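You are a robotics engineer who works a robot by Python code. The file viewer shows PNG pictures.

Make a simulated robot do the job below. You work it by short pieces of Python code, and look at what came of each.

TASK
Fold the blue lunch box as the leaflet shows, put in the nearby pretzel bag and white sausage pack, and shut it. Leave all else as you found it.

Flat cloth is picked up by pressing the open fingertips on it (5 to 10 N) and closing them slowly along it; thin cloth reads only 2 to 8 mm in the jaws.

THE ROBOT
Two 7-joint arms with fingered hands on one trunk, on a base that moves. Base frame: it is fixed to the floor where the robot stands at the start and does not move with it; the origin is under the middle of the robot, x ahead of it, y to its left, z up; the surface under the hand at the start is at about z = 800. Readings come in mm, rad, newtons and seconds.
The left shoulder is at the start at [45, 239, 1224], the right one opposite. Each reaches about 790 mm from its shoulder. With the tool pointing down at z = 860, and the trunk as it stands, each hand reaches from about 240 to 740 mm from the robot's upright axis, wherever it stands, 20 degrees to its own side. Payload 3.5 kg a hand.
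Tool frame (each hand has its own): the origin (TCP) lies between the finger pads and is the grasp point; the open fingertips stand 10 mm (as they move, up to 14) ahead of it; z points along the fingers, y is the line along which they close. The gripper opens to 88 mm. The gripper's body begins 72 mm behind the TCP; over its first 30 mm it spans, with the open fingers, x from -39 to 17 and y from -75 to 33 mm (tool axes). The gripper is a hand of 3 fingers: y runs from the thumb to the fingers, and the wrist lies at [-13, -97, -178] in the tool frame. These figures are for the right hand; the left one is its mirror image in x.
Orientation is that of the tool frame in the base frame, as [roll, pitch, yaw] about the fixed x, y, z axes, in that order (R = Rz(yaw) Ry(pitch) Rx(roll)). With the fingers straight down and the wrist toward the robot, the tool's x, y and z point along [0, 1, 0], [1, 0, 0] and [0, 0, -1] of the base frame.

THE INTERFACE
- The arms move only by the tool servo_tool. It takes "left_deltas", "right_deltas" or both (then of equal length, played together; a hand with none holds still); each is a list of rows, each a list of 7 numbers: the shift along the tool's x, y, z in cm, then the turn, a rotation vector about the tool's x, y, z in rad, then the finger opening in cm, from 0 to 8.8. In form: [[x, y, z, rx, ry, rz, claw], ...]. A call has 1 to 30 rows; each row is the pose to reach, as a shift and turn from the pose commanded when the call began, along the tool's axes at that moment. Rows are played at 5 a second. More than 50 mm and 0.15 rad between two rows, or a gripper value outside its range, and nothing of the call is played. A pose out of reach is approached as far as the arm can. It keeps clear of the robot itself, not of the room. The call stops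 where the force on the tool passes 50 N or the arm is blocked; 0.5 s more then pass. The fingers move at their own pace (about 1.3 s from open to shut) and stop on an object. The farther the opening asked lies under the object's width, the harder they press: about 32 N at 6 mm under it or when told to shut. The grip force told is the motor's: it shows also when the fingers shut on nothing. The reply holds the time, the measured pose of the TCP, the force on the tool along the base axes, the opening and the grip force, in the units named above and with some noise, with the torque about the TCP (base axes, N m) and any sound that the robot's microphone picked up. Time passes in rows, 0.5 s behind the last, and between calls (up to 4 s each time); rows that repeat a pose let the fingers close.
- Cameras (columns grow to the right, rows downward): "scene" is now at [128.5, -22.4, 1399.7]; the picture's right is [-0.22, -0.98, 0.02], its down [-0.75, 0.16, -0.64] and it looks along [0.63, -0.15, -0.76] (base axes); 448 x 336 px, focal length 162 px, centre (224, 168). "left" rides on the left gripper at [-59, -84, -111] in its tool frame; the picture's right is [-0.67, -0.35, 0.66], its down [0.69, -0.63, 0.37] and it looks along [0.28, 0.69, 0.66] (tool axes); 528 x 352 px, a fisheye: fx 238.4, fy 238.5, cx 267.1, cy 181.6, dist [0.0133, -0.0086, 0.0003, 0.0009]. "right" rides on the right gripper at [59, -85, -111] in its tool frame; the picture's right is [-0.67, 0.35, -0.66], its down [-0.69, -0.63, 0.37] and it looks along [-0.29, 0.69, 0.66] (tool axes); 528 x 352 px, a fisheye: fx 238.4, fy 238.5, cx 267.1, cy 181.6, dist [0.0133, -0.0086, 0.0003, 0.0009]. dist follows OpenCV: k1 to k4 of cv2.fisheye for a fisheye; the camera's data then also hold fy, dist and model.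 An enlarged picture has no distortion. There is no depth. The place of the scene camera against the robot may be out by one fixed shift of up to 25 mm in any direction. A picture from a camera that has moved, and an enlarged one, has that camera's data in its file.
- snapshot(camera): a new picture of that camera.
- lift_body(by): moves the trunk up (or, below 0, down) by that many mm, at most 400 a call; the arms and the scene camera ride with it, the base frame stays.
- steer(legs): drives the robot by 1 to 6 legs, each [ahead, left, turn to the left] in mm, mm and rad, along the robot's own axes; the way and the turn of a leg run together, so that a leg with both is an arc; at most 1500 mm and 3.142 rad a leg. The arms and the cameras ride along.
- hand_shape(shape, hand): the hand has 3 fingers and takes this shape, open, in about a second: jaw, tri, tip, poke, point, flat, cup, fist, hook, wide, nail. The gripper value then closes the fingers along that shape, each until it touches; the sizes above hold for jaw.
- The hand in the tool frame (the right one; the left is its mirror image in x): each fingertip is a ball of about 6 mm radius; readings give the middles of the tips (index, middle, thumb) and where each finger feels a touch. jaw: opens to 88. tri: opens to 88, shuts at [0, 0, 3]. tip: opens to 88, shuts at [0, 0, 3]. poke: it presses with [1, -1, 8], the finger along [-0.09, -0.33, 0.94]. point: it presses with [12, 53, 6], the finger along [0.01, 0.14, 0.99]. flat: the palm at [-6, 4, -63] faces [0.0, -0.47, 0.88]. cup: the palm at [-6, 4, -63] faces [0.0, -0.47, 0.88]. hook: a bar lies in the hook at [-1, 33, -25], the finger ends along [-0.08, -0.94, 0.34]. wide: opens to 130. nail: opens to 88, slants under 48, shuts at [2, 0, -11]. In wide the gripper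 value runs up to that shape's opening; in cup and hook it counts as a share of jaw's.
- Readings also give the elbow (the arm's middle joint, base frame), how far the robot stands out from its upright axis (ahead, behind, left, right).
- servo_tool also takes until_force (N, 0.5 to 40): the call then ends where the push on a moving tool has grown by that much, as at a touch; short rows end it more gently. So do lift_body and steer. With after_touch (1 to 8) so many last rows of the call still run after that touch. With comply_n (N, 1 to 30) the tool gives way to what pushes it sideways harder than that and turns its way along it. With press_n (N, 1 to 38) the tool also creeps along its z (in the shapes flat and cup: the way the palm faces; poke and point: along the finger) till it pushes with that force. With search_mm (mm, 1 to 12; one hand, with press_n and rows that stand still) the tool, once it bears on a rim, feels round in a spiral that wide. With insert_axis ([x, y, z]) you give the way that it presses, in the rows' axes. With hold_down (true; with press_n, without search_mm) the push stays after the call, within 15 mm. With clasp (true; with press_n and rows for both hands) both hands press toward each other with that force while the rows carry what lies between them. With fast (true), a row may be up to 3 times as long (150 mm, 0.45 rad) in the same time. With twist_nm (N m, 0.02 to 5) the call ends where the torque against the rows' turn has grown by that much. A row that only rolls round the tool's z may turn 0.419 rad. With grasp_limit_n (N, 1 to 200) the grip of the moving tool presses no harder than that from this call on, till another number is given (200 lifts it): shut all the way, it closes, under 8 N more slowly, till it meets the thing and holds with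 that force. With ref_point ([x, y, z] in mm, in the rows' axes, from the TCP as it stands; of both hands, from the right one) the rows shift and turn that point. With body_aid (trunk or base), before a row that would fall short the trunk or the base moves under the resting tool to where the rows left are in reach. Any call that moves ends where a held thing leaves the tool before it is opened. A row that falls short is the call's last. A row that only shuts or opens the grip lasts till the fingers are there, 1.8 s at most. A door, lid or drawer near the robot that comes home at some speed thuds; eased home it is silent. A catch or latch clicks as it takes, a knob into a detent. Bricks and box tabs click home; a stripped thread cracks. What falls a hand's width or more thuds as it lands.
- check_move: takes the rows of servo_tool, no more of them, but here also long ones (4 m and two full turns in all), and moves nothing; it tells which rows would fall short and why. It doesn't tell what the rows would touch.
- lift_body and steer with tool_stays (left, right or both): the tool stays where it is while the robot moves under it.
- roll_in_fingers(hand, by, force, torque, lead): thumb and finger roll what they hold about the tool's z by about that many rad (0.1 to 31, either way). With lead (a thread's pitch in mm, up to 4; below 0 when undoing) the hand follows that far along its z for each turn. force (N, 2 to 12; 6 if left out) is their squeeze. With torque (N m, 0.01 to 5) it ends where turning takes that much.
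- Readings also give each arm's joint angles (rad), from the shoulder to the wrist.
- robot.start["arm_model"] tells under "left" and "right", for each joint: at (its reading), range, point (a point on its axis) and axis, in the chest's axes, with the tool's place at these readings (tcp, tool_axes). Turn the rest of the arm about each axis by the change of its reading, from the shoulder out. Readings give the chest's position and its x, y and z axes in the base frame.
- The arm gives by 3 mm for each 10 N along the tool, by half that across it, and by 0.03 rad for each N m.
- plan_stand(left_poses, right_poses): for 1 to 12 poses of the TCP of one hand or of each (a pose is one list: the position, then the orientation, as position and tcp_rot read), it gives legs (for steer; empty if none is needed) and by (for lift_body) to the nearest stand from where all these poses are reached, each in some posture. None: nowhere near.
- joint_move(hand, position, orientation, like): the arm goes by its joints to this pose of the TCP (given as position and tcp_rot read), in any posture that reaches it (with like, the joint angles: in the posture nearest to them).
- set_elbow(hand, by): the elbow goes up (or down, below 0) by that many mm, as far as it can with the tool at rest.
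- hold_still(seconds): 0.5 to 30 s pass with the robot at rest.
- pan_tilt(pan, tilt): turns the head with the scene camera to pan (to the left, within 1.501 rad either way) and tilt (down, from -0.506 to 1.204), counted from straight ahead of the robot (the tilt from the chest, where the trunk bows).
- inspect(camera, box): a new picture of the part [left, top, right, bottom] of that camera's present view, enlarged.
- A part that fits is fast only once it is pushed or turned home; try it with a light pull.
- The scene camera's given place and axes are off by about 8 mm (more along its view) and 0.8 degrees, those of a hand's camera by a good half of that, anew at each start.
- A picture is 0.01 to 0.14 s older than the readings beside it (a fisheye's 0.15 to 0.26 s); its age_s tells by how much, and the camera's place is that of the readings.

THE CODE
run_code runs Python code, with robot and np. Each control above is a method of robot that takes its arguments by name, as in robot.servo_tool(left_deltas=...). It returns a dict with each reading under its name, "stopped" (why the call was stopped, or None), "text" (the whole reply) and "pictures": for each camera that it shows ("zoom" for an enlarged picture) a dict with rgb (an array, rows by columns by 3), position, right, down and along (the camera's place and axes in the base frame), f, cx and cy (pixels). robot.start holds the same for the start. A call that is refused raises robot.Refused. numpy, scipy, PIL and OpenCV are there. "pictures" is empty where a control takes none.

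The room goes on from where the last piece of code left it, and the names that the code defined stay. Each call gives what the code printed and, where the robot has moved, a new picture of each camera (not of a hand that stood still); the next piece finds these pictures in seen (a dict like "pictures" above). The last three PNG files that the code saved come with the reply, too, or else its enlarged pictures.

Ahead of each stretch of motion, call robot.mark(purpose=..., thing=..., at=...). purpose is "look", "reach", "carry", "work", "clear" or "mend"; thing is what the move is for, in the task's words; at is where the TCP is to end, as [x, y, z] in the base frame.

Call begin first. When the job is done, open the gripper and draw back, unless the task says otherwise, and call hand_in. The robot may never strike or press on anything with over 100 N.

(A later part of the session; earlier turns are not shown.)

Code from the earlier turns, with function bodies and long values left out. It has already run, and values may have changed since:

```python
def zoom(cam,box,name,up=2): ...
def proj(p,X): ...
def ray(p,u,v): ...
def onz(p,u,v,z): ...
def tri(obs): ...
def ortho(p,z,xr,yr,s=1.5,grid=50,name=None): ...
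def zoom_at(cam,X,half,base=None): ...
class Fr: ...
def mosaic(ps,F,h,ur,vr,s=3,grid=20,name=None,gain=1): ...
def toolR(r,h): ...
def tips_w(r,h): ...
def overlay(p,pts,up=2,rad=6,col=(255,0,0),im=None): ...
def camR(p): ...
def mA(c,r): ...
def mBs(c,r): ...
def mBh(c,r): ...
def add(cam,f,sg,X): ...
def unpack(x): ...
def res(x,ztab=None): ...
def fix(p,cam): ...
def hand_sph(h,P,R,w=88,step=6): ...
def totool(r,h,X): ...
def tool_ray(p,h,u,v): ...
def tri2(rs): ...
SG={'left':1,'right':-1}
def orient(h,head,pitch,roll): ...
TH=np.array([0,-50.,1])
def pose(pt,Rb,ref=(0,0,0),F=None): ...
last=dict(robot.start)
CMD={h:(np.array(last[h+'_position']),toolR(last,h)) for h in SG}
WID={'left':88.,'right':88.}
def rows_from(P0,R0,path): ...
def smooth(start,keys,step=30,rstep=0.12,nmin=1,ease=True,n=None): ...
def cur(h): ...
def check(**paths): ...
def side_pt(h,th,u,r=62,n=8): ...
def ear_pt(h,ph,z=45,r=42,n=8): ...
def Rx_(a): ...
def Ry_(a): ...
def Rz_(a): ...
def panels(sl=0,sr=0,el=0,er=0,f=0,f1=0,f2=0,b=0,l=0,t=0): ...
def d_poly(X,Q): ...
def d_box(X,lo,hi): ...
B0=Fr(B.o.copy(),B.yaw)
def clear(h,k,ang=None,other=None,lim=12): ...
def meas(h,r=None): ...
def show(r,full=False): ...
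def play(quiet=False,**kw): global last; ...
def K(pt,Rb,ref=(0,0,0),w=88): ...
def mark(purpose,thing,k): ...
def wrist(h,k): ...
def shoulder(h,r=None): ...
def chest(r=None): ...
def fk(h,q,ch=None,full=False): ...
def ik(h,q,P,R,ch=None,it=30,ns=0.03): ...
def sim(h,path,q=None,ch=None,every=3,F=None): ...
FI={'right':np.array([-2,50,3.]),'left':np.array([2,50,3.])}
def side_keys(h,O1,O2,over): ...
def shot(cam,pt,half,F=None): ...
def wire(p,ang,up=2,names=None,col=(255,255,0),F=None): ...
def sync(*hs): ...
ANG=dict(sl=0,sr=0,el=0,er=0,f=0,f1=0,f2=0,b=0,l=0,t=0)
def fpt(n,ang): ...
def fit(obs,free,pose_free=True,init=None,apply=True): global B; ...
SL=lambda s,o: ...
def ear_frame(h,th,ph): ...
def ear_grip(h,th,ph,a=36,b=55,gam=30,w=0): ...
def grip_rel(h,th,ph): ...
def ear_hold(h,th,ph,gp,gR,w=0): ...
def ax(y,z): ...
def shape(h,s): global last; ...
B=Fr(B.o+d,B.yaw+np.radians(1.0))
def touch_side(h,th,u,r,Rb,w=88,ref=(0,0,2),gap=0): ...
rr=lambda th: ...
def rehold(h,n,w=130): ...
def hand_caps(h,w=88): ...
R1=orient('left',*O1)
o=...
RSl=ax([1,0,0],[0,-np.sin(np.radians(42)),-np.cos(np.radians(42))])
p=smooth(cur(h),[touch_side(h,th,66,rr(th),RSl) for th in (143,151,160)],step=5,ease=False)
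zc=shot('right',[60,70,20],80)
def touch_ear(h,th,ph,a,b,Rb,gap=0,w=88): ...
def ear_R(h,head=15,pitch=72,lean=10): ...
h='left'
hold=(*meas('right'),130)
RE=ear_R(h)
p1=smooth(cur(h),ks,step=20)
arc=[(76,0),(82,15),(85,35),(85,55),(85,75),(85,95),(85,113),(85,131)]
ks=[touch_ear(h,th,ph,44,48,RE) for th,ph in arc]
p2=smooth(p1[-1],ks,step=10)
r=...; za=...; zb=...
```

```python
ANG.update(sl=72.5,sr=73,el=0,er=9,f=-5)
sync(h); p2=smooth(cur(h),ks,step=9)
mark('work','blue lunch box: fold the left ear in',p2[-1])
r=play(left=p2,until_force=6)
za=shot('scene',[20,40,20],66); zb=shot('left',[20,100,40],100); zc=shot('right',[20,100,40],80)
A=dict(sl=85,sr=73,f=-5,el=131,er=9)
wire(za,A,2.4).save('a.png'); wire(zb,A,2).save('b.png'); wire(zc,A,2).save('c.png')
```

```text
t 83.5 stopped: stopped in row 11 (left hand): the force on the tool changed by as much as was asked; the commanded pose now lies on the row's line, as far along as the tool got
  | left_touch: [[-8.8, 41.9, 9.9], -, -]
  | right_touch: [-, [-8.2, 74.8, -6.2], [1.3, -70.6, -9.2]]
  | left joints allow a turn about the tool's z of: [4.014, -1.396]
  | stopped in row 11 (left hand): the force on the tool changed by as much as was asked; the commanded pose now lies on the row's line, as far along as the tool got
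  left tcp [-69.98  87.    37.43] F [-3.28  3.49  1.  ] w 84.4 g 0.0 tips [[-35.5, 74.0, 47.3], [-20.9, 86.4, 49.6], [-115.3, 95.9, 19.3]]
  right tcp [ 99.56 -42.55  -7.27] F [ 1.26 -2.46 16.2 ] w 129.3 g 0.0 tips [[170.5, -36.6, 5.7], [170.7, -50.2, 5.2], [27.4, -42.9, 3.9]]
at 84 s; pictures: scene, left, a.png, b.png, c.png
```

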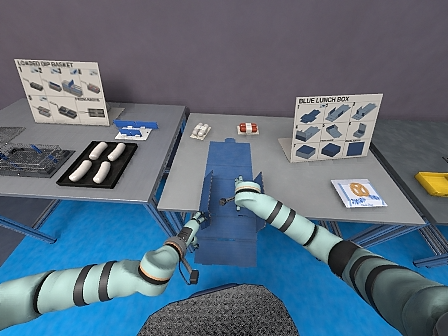

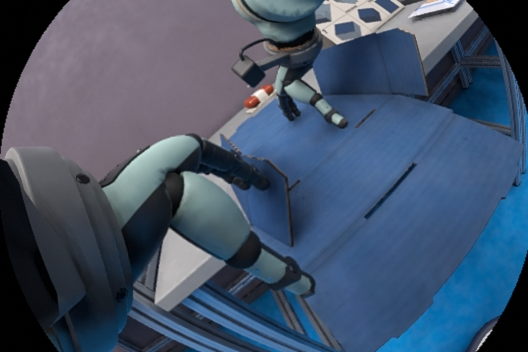

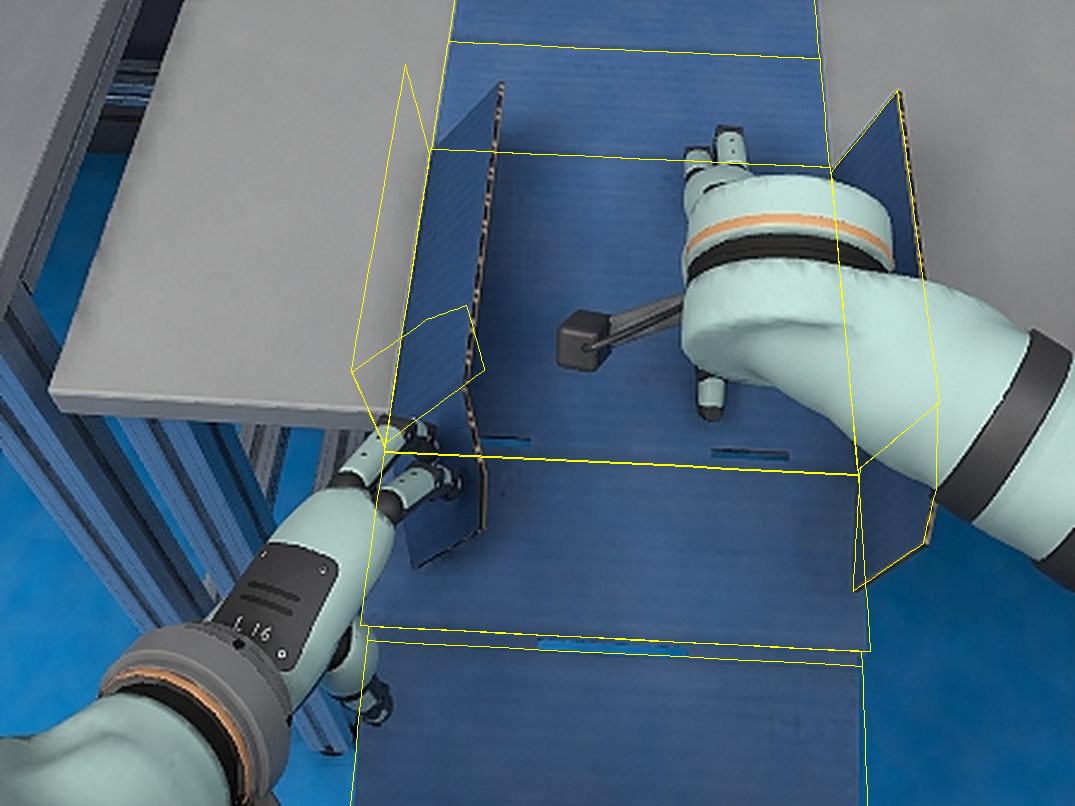

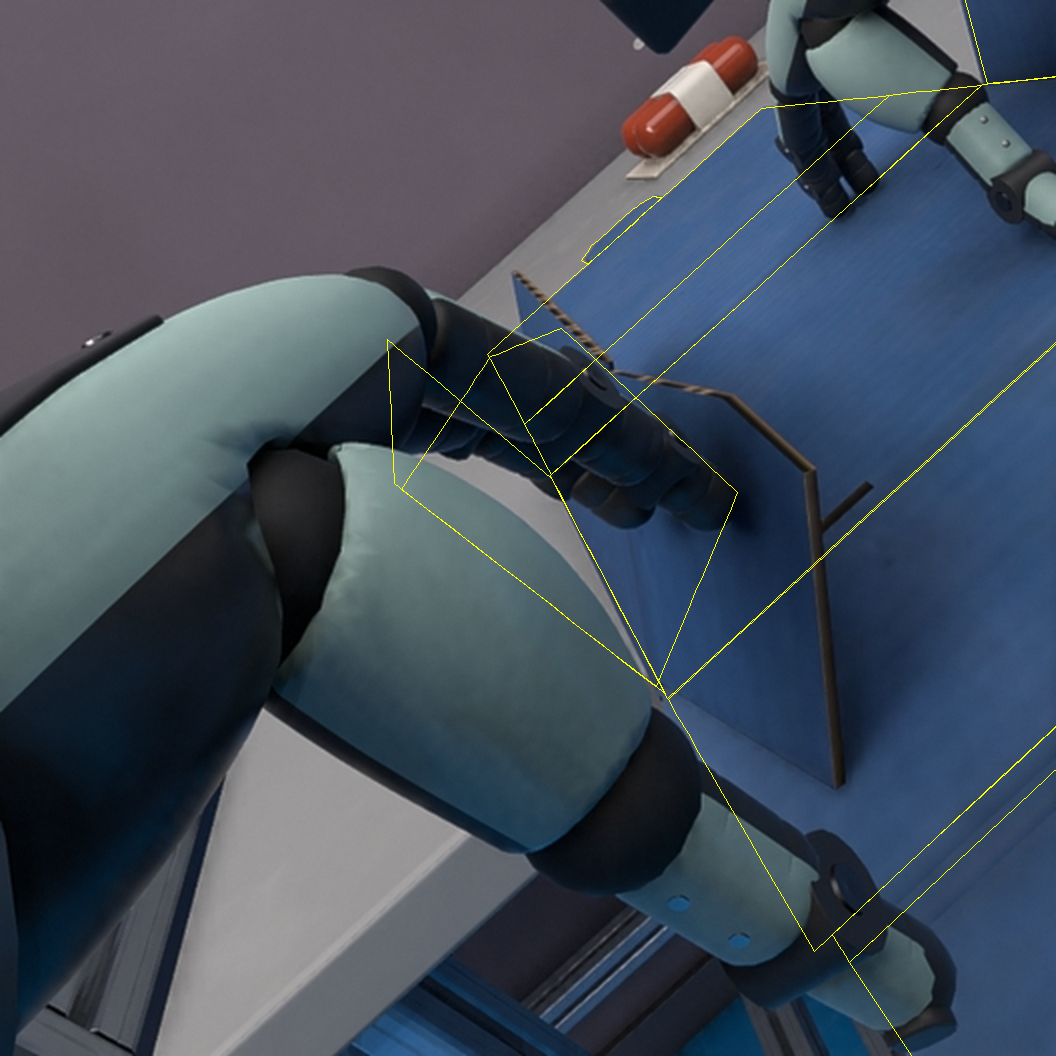

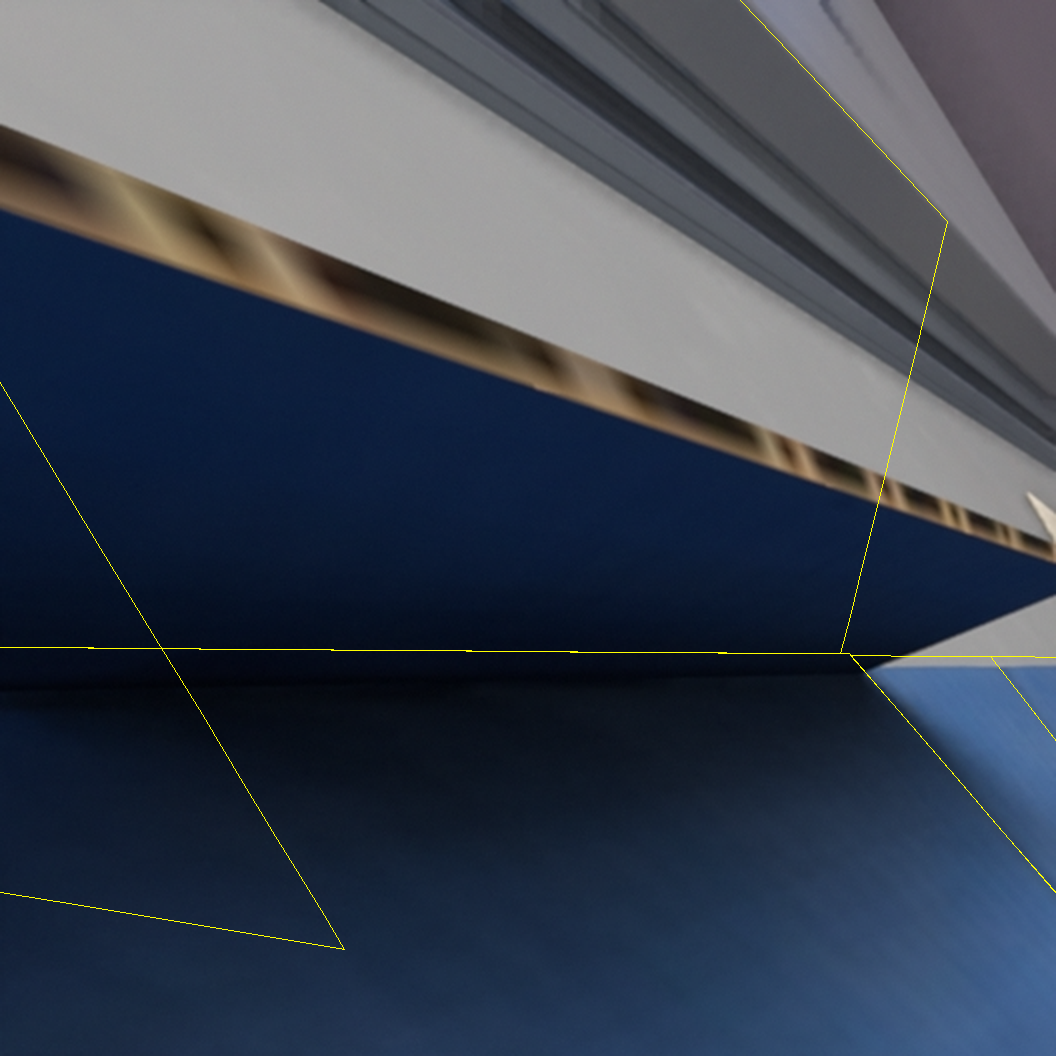

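```python
h='left'; sync(h); hold=(*meas('right'),130); RE2=ear_R(h,15,91,20); RE3=ear_R(h,15,91,10)
ks=[touch_ear(h,84,35,46,46,RE),touch_ear(h,74,8,46,40,ear_R(h,15,82,16),gap=3),touch_ear(h,73,8,48,20,RE2,gap=4)]
p1=smooth(cur(h),ks,step=16)
arc=[(76,20),(79,38),(81,56),(83,75),(84,95),(84,113),(84,131)]
ks=[touch_ear(h,th,ph,47,20,ear_R(h,15,91,20-10*min(1,ph/90))) for th,ph in arc]
print([clear(h,k,dict(sl=73,el=8,f=-5),hold,lim=8) for k in p1])
print([clear(h,k,dict(sl=th,el=ph,f=-5),hold,lim=10) for k,(th,ph) in zip(ks,arc)])
p2=smooth(p1[-1],ks,step=10)
r=check(left=p1+p2)
if 'short' not in r['text']:
    mark('mend','blue lunch box: left ear',p1[-1]); r=play(left=p1,quiet=True)
    mark('work','blue lunch box: fold the left ear in',p2[-1]); r=play(left=p2,until_force=6)
    za=shot('scene',[20,40,20],66); zb=shot('left',[20,100,40],100); zc=shot('right',[20,100,40],80)
    A=dict(sl=84,sr=73,f=-5,el=131,er=9)
    wire(za,A,2.4).save('a.png'); wire(zb,A,2).save('b.png'); wire(zc,A,2).save('c.png')
```

```text
['', 'earL:miP 2', 'earL:ixP -3', 'earL:ixD 2', 'earL:ixD 3', 'earL:ixD 4']
['earL:ixD -0', 'earL:ixD -0', 'earL:ixD -0', 'earL:miD -0', 'earL:miD -1', 'earL:miD -1', 'earL:miD -1']
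every row is in reach
left fingertips at the last pose, as now bent (base frame): [[421.0, -35.0, 825.0], [439.0, -28.0, 823.0], [347.0, 13.0, 825.0]]
t 90.3 stopped: None
  | left_touch: [-, [15.3, 59.6, -10.3], -]
  | right_touch: [-, [-8.3, 74.6, -5.6], [0.5, -70.8, -8.9]]
  | left joints allow a turn about the tool's z of: [3.665, -1.047]
  left tcp [-24.61  82.91  25.93] F [-0.77 -0.61 -0.1 ] w 88.5 g 0.0 tips [[22.8, 64.6, 26.3], [26.7, 78.1, 22.5], [-72.6, 95.2, 23.7]]
  right tcp [ 99.9  -42.67  -7.37] F [-1.13 -1.63 16.2 ] w 129.3 g 0.0 tips [[170.9, -36.9, 5.8], [171.0, -50.5, 5.2], [28.5, -42.4, 2.8]]
at 90 s; pictures: scene, left, a.png, b.png, c.png
```

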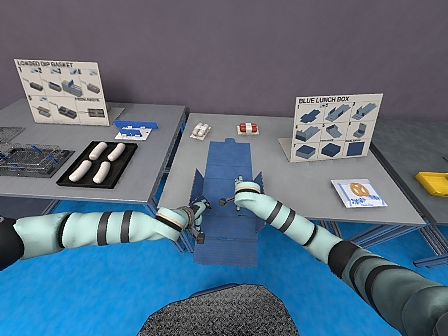

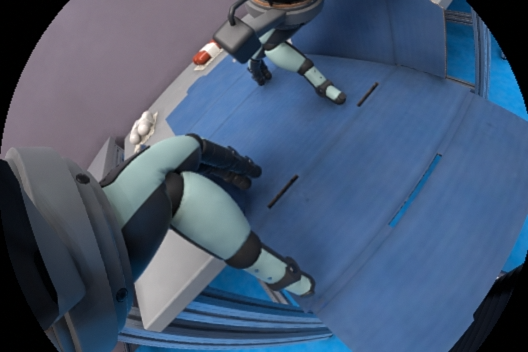

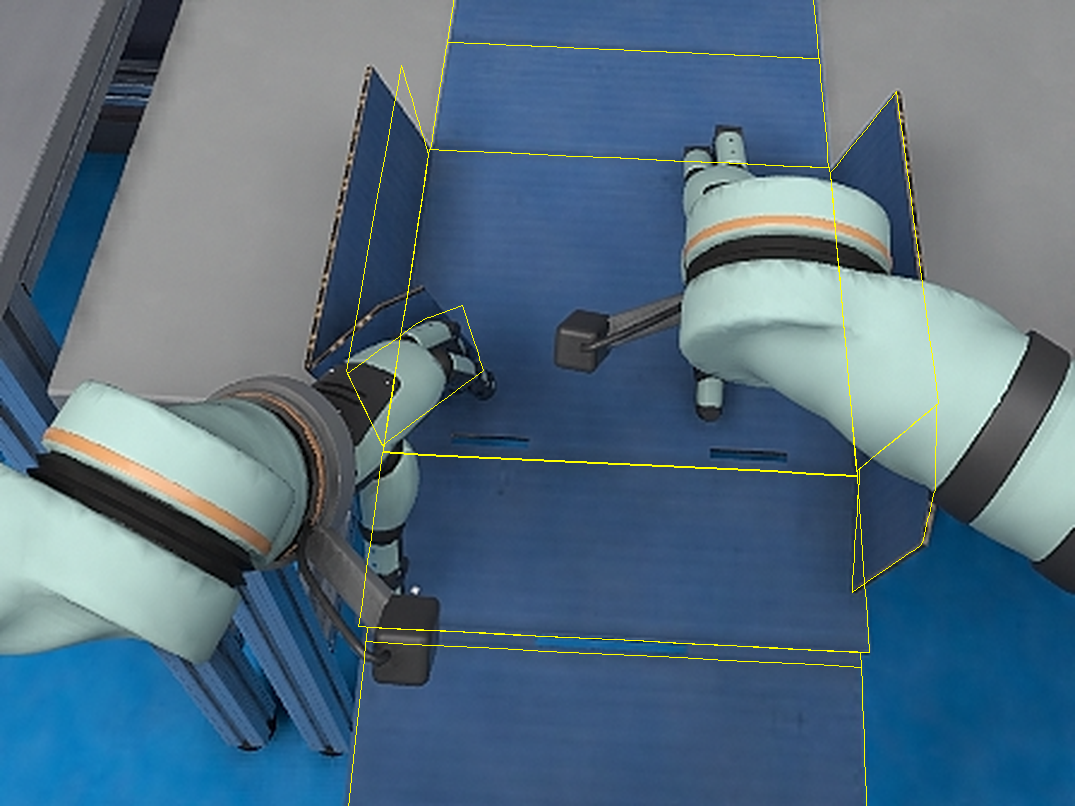

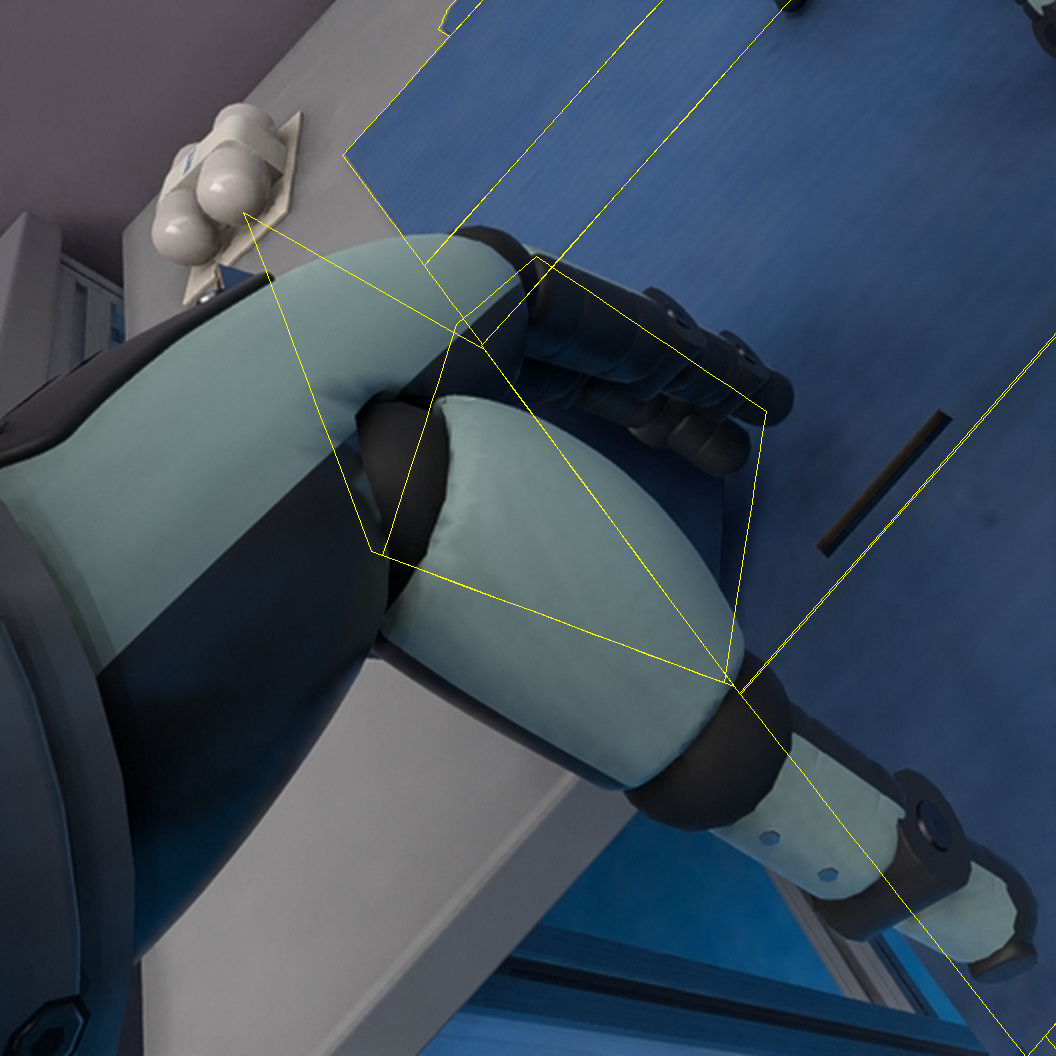

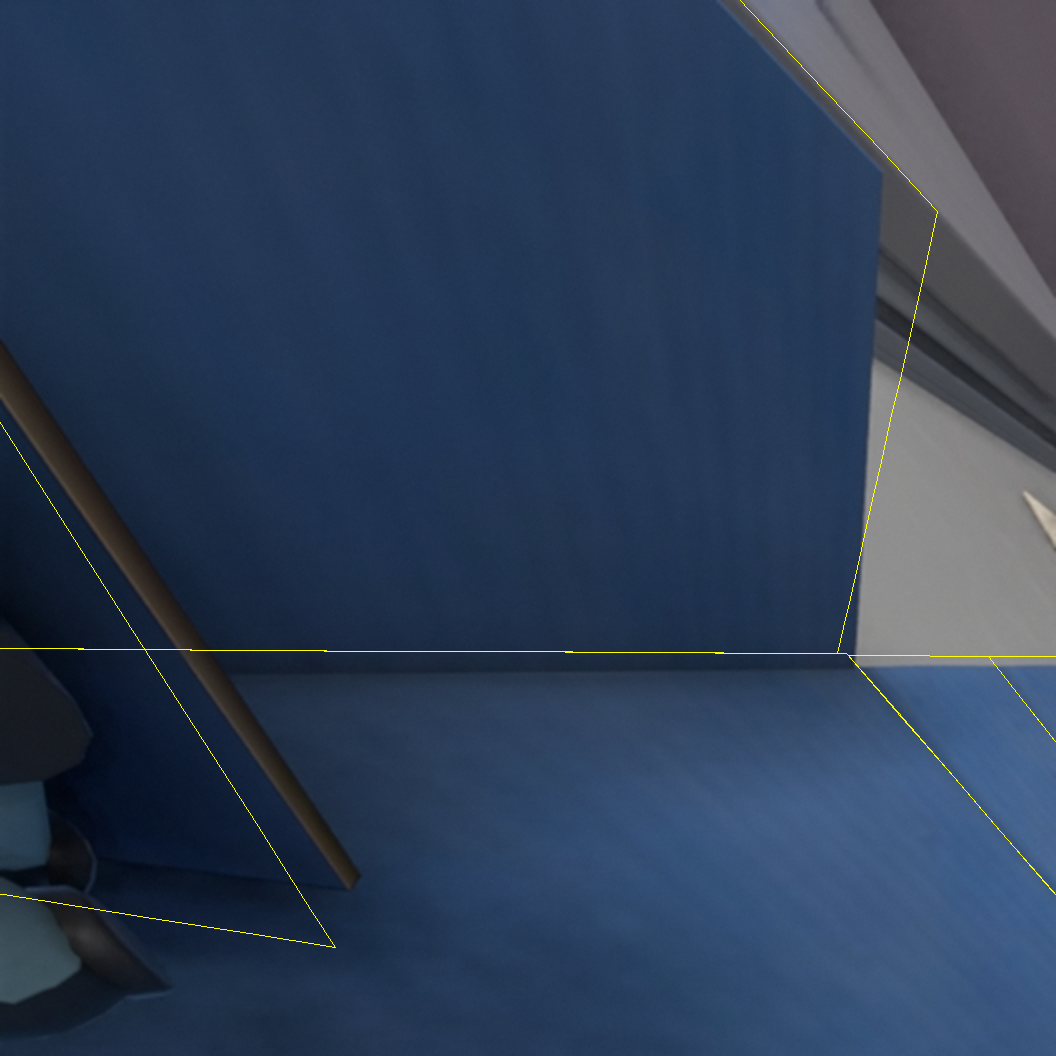

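```python
h='left'; sync(h); hold=(*meas('right'),130); print(last['left_joint angles'], B.l(shoulder('left')),B.l(shoulder('right')))
RP=ax([0,-1,0],[np.cos(np.radians(84)),0,-np.sin(np.radians(84))])
ks=[touch_ear(h,78,100,47,24,ear_R(h,15,91,10)),touch_ear(h,74,66,47,36,ear_R(h,18,91,10),gap=2),
    K([-45,118,105],ax([.8,-.6,0],[0,-.1,-1]),w=75),K([55,128,112],ax([.3,-.95,0],[.08,-.08,-1]),w=56),K([126,127,98],RP,w=50),K([130,125,55],RP,w=50)]
p=smooth(cur(h),ks,step=26,rstep=0.12)
print(len(p),[clear(h,k,dict(sl=72,el=72,sr=73,f=-5),hold,lim=8) for k in p])
sim(h,p)
r=check(left=p+[K([130,112,52],RP,w=0)])
print(clear(h,K([130,113,52],RP,w=0),dict(sl=89,el=90,f=90,f1=45,f2=20),lim=30))
```

```text
[1.084, 0.621, -1.573, 1.876, 0.632, -1.042, 1.73] [-425.66  238.04  422.18] [-306.26 -224.8   422.28]
17 ['earL:miP -1', 'earL:miD -7', 'earL:miD 7', 'earL:miD 4', 'earL:miD 3', '', '', '', '', '', '', '', '', '', '', '', '']
0 [ 1.06  0.63 -1.56  1.93  0.62 -1.08  1.75] elbow [-208.  406.  295.] err 0.0 0.00
3 [ 1.11  0.81 -1.57  2.13  0.66 -1.01  1.57] elbow [-224.  446.  331.] err 0.0 0.00
6 [ 1.37  0.87 -1.69  2.02  0.89 -0.61  1.03] elbow [-202.  447.  404.] err 0.0 0.00
9 [ 1.91  0.55 -2.39  1.7   1.24  0.28  0.42] elbow [-142.  335.  518.] err 0.0 0.00
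12 [ 1.88  0.3  -2.54  1.17  0.51  0.76  0.81] elbow [-120.  274.  485.] err 0.0 0.00
15 [ 1.63  0.18 -2.42  0.67  0.03  1.02  0.93] elbow [-117.  258.  399.] err 0.0 0.00
16 [ 1.57  0.16 -2.37  0.6  -0.06  1.04  0.95] elbow [-120.  257.  380.] err 0.0 0.00
every row is in reach
left fingertips at the last pose, as now bent (base frame): [[530.0, -69.0, 851.0], [544.0, -73.0, 852.0], [560.0, 26.0, 853.0]]
sideL:thD -1
at 90 s; pictures: scene
```

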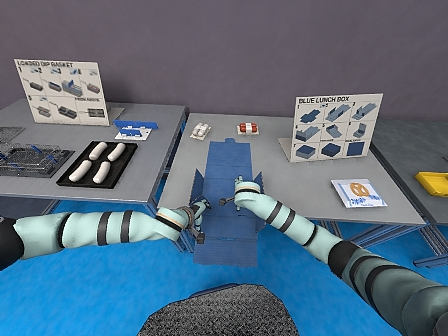

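```python
RP=ax([0,-1,0],[np.cos(np.radians(82)),0,-np.sin(np.radians(82))])
for u in (110,118,126):
    print(u,[clear(h,K([u,113,52],RP,w=0),dict(sl=89,el=90,f=90,f1=t/2,f2=t/2),lim=30).replace('sideL:thD -1','') for t in (40,60,75,90,110)])
ks=[touch_ear(h,78,100,47,24,ear_R(h,15,91,10)),touch_ear(h,74,66,47,36,ear_R(h,18,91,10),gap=2),
    K([-45,118,103],ax([.8,-.6,0],[0,-.1,-1]),w=75),K([50,128,108],ax([.3,-.95,0],[.08,-.08,-1]),w=56),K([112,128,95],RP,w=50),K([118,127,55],RP,w=50)]
p=smooth(cur(h),ks,step=26,rstep=0.12)
print([clear(h,k,dict(sl=72,el=72,sr=73,f=-5),hold,lim=8) for k in p])
r=check(left=p+[K([118,112,52],RP,w=0)])
if 'short' not in r['text']:
    mark('reach','blue lunch box: left side wall',p[-1]); r=play(left=p); print(r['left_joint angles'])
    za=shot('scene',[30,40,20],66); zb=shot('left',[110,120,50],80); zc=shot('right',[60,120,40],80)
    A=dict(sl=72,sr=73,f=-5,el=72,er=9)
    wire(za,A,2.4).save('a.png'); wire(zb,A,2).save('b.png'); wire(zc,A,2).save('c.png')
```

```text
110 ['', ', inner:ixP 17', ', inner:ixP 9', ', inner:ixP 9', ', inner:ixD 20']
118 ['', ', inner:ixP 25', ', inner:ixP 16', ', inner:ixP 17', ', inner:ixD 28']
126 ['', '', ', inner:ixP 24', ', inner:ixP 25', '']
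['earL:miP -0', 'earL:ixD -7', 'earL:miD 7', 'earL:miD 4', 'earL:miD 1', '', '', '', '', '', '', '', '', '', '', '', '']
every row is in reach
left fingertips at the last pose, as now bent (base frame): [[518.0, -66.0, 851.0], [532.0, -70.0, 852.0], [548.0, 29.0, 852.0]]
t 95.0 stopped: None
  | right_touch: [-, [-9.4, 75.1, -6.6], [2.0, -70.6, -8.7]]
  | left joints allow a turn about the tool's z of: [0.349, -2.967]
  left tcp [117.55 127.53  55.03] F [-0.17  0.27 -0.2 ] w 50.2 g 0.0 tips [[113.5, 96.4, 52.0], [126.3, 95.8, 53.7], [117.7, 159.6, 51.9]]
  right tcp [ 99.64 -42.84  -7.37] F [ 0.41  0.   14.9 ] w 129.3 g 0.1 tips [[170.6, -37.0, 5.9], [170.7, -50.6, 5.3], [28.8, -41.9, 3.5]]
[1.644, 0.265, -2.328, 0.873, 0.012, 0.831, 0.929]
at 95 s; pictures: scene, left, a.png, b.png, c.png
```

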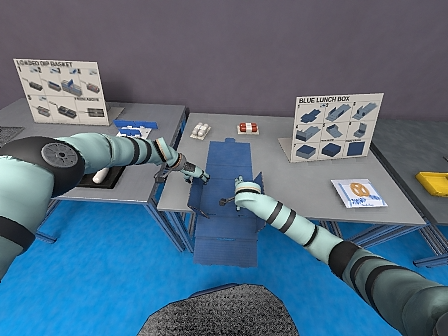

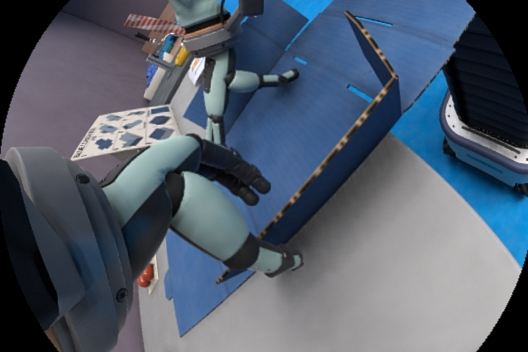

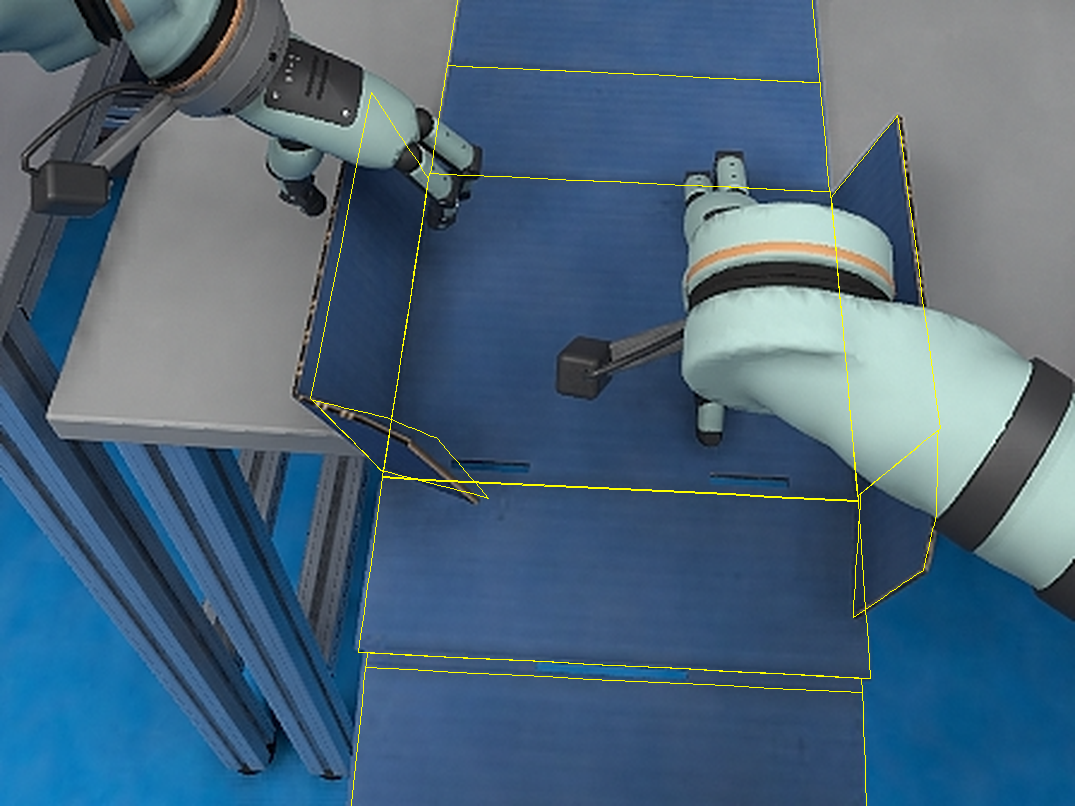

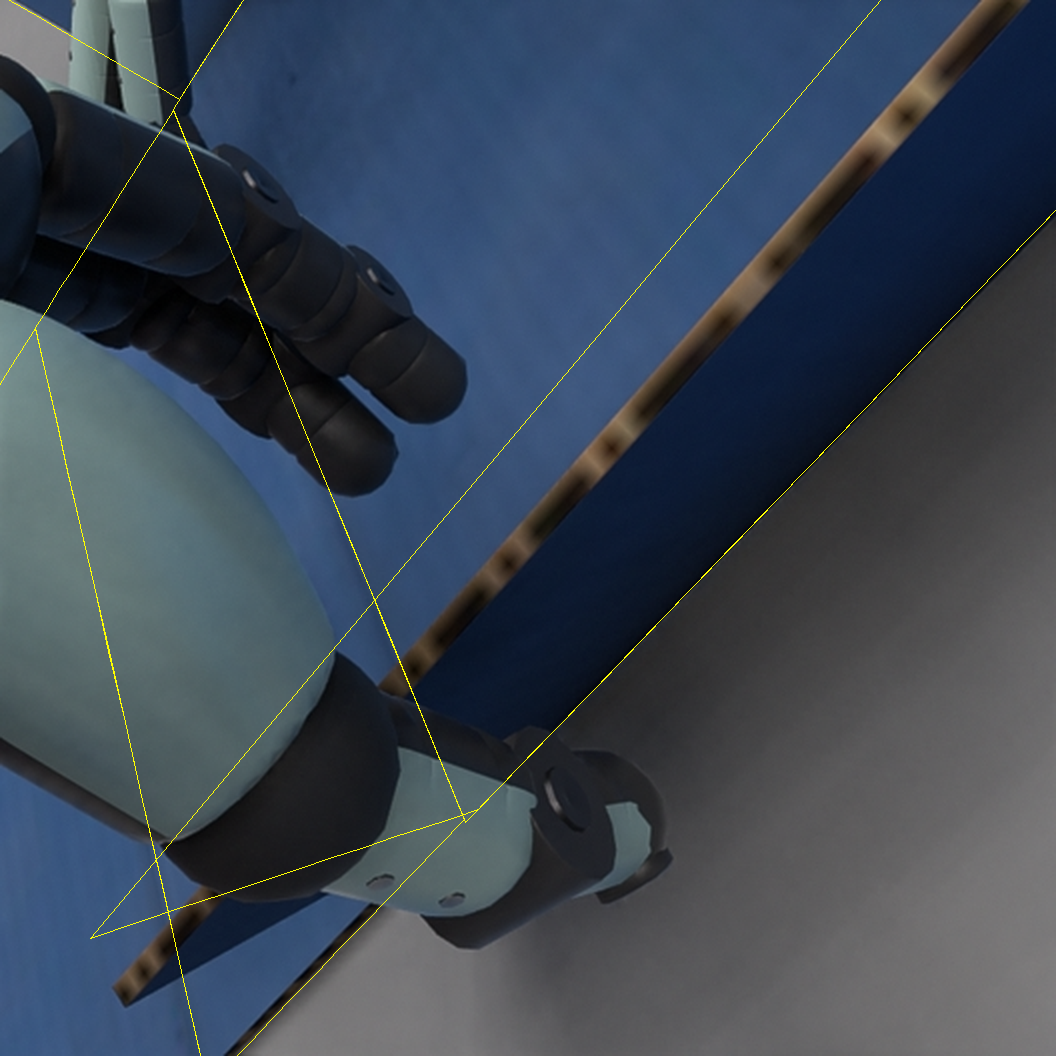

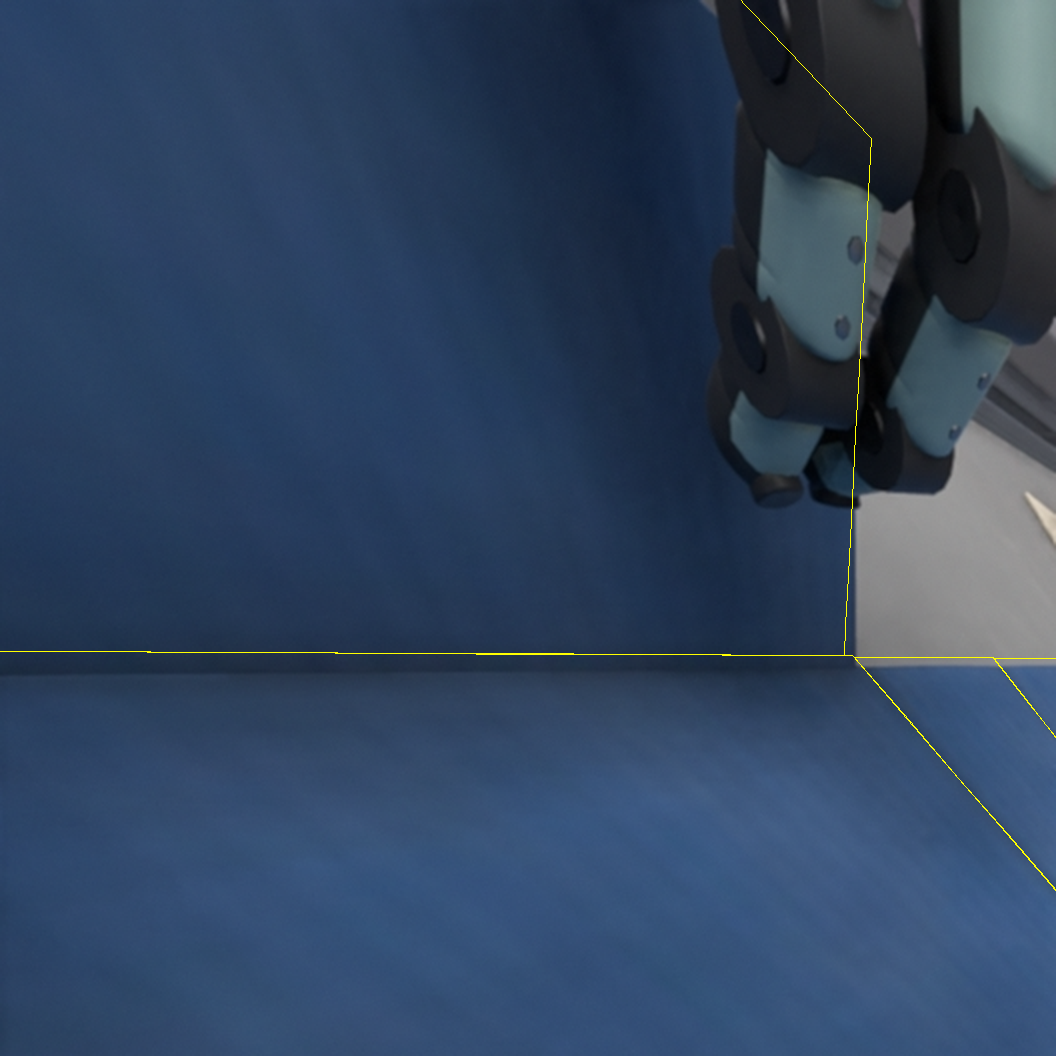

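```python
sync(h); WID[h]=50
p=[K([118,124,55],RP,w=36),K([118,119,55],RP,w=22),K([118,115,55],RP,w=10),K([118,114,55],RP,w=0),K([118,114,55],RP,w=0),K([118,114,55],RP,w=0)]
mark('work','blue lunch box: hold the left side wall upright',p[-1]); r=play(left=p)
za=shot('scene',[30,40,20],66); zb=shot('left',[60,112,50],100); zc=shot('right',[60,120,40],80)
wire(za,None,2.4).save('a.png'); wire(zb,dict(sl=89,el=70,f=-5),2).save('b.png')
```

```text
t 96.6 stopped: None
  | left_touch: [[-4.1, 2.3, 0.9], [8.8, 2.6, 0.9], [-1.3, -1.1, -1.3]]
  | right_touch: [-, [-9.5, 75.0, -5.6], [1.9, -70.7, -9.2]]
  | left joints allow a turn about the tool's z of: [0.349, -3.142]
  left tcp [117.69 111.36  54.63] F [ 0.63 -0.46  2.  ] w 10.2 g 32.1 tips [[113.5, 105.5, 53.5], [126.4, 104.7, 55.1], [116.8, 114.8, 56.2]]
  right tcp [ 99.76 -42.91  -7.47] F [ 1.19  0.2  13.7 ] w 129.3 g 0.1 tips [[170.7, -37.0, 5.7], [170.9, -50.6, 5.1], [29.0, -42.0, 3.5]]
at 97 s; pictures: scene, left, a.png, b.png
```

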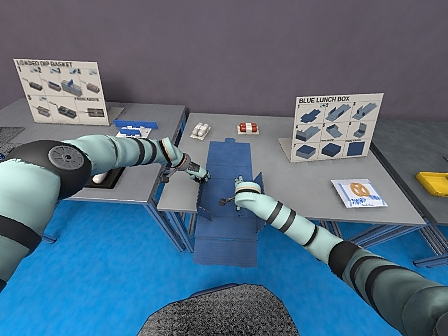

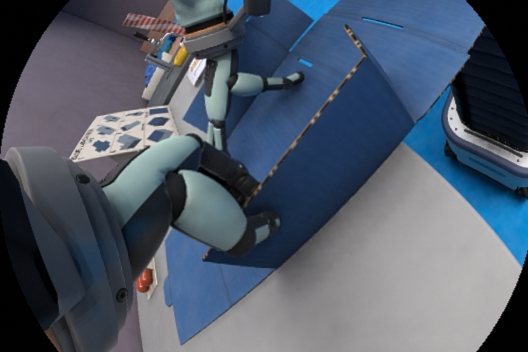

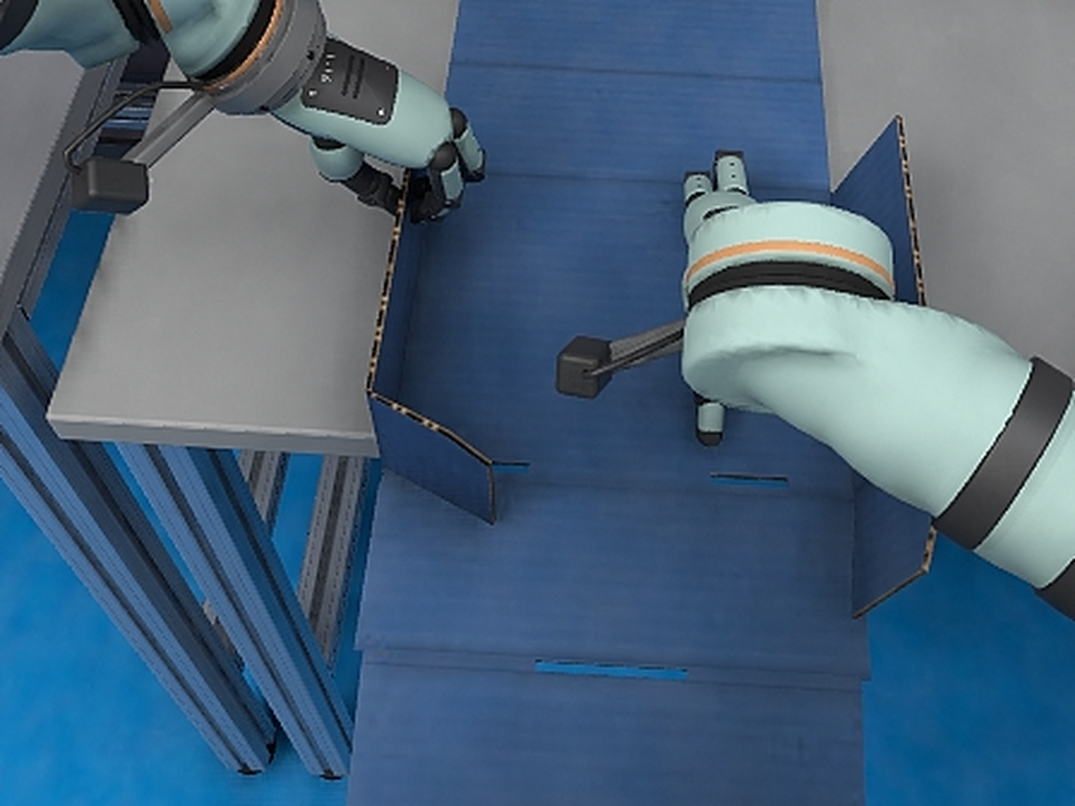

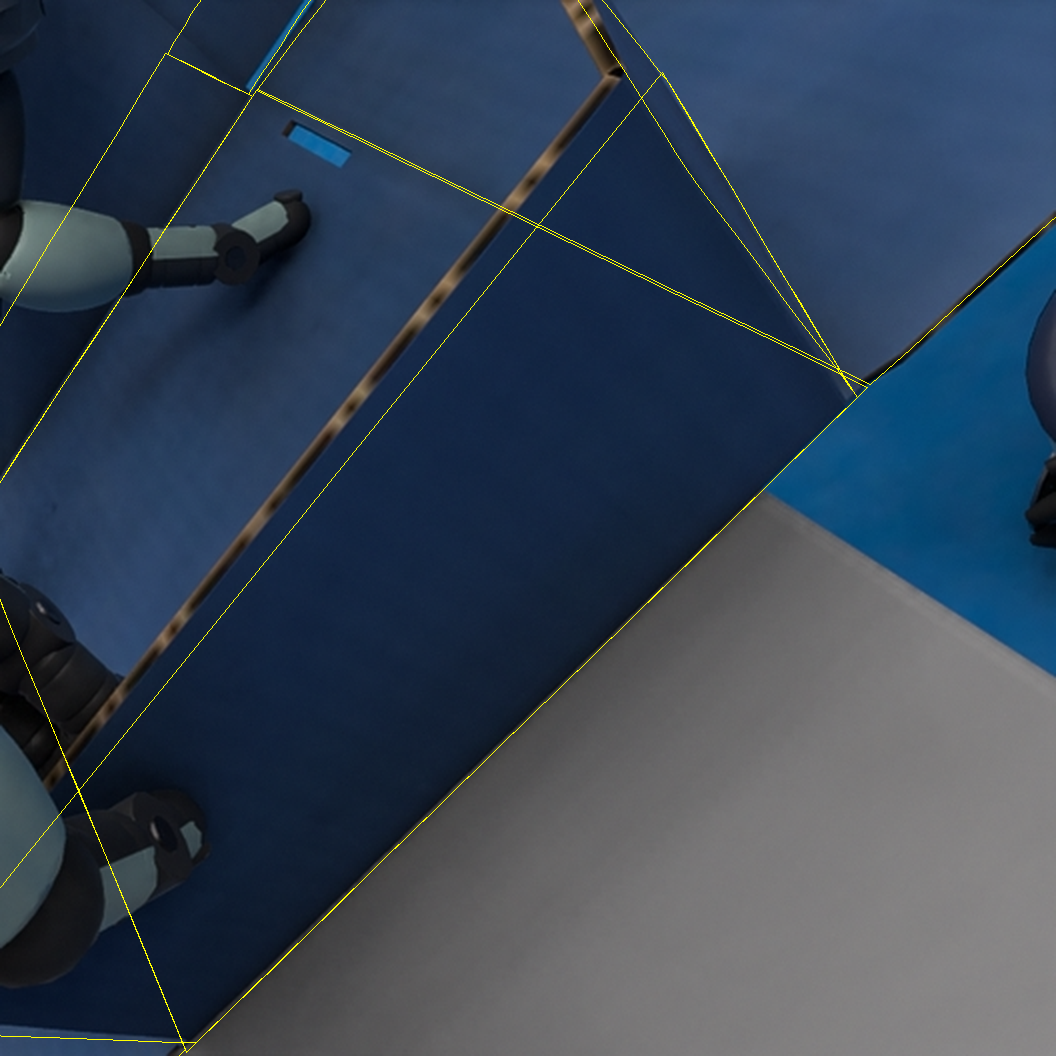

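```python
o=[(za,711,473,2.4,SL(-1,0)),(za,788,477,2.4,SL(-1,1)),(za,529,463,2.4,SL(1,0)),(za,897,116,2.4,('sideR',2)),(za,372,389,2.4,('sideL',3)),(za,494,522,2.4,('earL',4)),(za,492,461,2.4,('earL',3)),(za,856,614,2.4,('earR',4)),(za,926,568,2.4,('earR',3)),(za,870,680,2.4,('front',1)),(za,356,647,2.4,('front',2)),(zb,610,66,2,('sideL',3))]
fit(o,['sl','sr','el','er','f'],init=dict(sl=91,el=70))
sync('left'); WID['left']=0; P,R=CMD['left']; print(B.l(P))
dv=np.radians(ANG['sl']-88)*55
k=(P+B.R@np.array([0,dv,0]),R,0); mark('work','blue lunch box: hold the left side wall upright and down',k)
r=play(left=[k]*5,press_n=17,hold_down=True)
```

```text
res [0.2 0.1 0.4 1.2 1.4 0.7 1.1 1.2 0.7 1.6 0.8 2.2]
origin in B0 [-53.92 -18.81   0.  ] yaw 0.84 {'sl': np.float64(92.3), 'sr': np.float64(73.5), 'el': np.float64(67.3), 'er': np.float64(6.8), 'f': np.float64(-5.7)}
[115.32 111.98  54.63]
t 97.7 stopped: None
  | left_touch: [[-5.0, 2.5, 0.7], [8.3, 3.3, 0.8], [-1.9, -0.6, -0.9]]
  | right_touch: [-, [-8.8, 75.0, -5.9], [1.4, -70.8, -8.8]]
  | left joints allow a turn about the tool's z of: [0.175, -3.142]
  left tcp [116.32 117.21  54.93] F [-2.99  0.76 15.5 ] w 7.7 g 31.6 tips [[110.7, 110.9, 53.6], [125.1, 111.1, 55.1], [114.0, 120.3, 55.8]]
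  right tcp [ 97.51 -41.71  -6.47] F [ 2.45  0.13 14.1 ] w 129.2 g 0.1 tips [[168.4, -35.4, 6.6], [168.1, -50.5, 5.9], [26.4, -41.9, 4.7]]
at 98 s; pictures: scene, left
```

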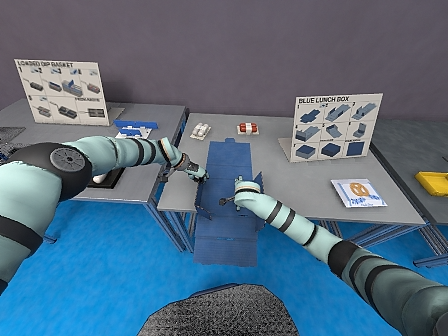

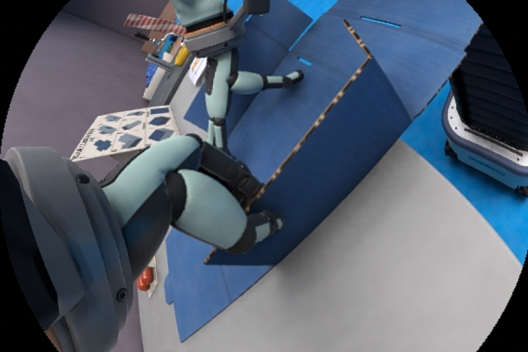

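```python
def unhold(h):
    P,R=meas(h); F=np.array(last[h+'_ft_force']); z=R[:,2]; CMD[h]=(P-z*(F@z)*0.3,R)
h='right'; unhold(h); hold=(*meas('left'),0); ANG.update(sl=87)
Pr=B.l(CMD[h][0]); RA=ear_R(h,40,91,20)
ks=[K(Pr+[-2,-4,40],orient(h,3,89,0),w=120),K([72,-100,100],ear_R(h,18,90,4),w=100),K([10,-178,85],ear_R(h,34,91,14),w=88),K([-38,-165,38],RA,FI[h]),touch_ear(h,73.5,7,48,20,RA,gap=4)]
p1=smooth(cur(h),ks,step=27)
arc=[(76,20),(79,38),(81,56),(83,75),(84,95),(84,113),(83,128)]
ks=[touch_ear(h,th,ph,47,20,ear_R(h,40-20*min(1,ph/100),91,20-10*min(1,ph/90))) for th,ph in arc]
print([clear(h,k,ANG,hold,lim=8) for k in p1]); print([int(np.linalg.norm(wrist(h,k)-shoulder(h))) for k in p1+ks])
print([clear(h,k,dict(ANG,sr=th,er=ph),hold,lim=10) for k,(th,ph) in zip(ks,arc)])
p2=smooth(p1[-1],ks,step=10); print(len(p1),len(p2))
r=check(right=p1+ks)
if 'short' not in r['text']:
    mark('reach','blue lunch box: right ear',p1[-1]); r=play(right=p1)
    za=shot('scene',[10,-20,20],66); zb=shot('right',[0,-110,30],100)
    wire(za,ANG,2.4).save('a.png'); wire(zb,ANG,2).save('b.png')
```

```text
['base:thD 6', '', '', '', '', '', '', '', '', '', '', '', '', '', '', 'earR:ixD 4']
[424, 408, 386, 362, 342, 330, 320, 313, 310, 305, 298, 297, 305, 314, 315, 316, 299, 289, 286, 289, 294, 302, 308]
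['earR:ixD -0', 'earR:ixD -0', 'earR:ixD -0', 'earR:miD -0', 'earR:miD -1', 'earR:miD -1', 'earR:miD -1']
16 13
every row is in reach
right fingertips at the last pose, as now bent (base frame): [[417.0, -164.0, 841.0], [418.0, -179.0, 838.0], [276.0, -180.0, 836.0]]
t 98.7 stopped: stopped in row 3 (right hand): the held thing left the tool; the commanded pose is now the measured one
  | left_touch: [[-5.4, 3.1, 0.4], [9.0, 3.6, 1.3], [-1.8, 0.0, -1.2]]
  | right joints allow a turn about the tool's z of: [1.047, -5.236]
  | stopped in row 3 (right hand): the held thing left the tool; the commanded pose is now the measured one
  left tcp [116.78 117.03  54.93] F [-4.41 -0.14 16.3 ] w 7.7 g 31.5 tips [[111.2, 110.7, 53.6], [125.6, 110.9, 55.0], [114.4, 120.1, 55.8]]
  right tcp [ 95.15 -46.47  16.13] F [-0.41 -0.01  0.6 ] w 113.6 g 25.7 tips [[155.0, -39.6, 22.4], [158.6, -53.7, 23.4], [37.3, -48.4, 19.6]]
at 99 s; pictures: scene, right, a.png, b.png
```

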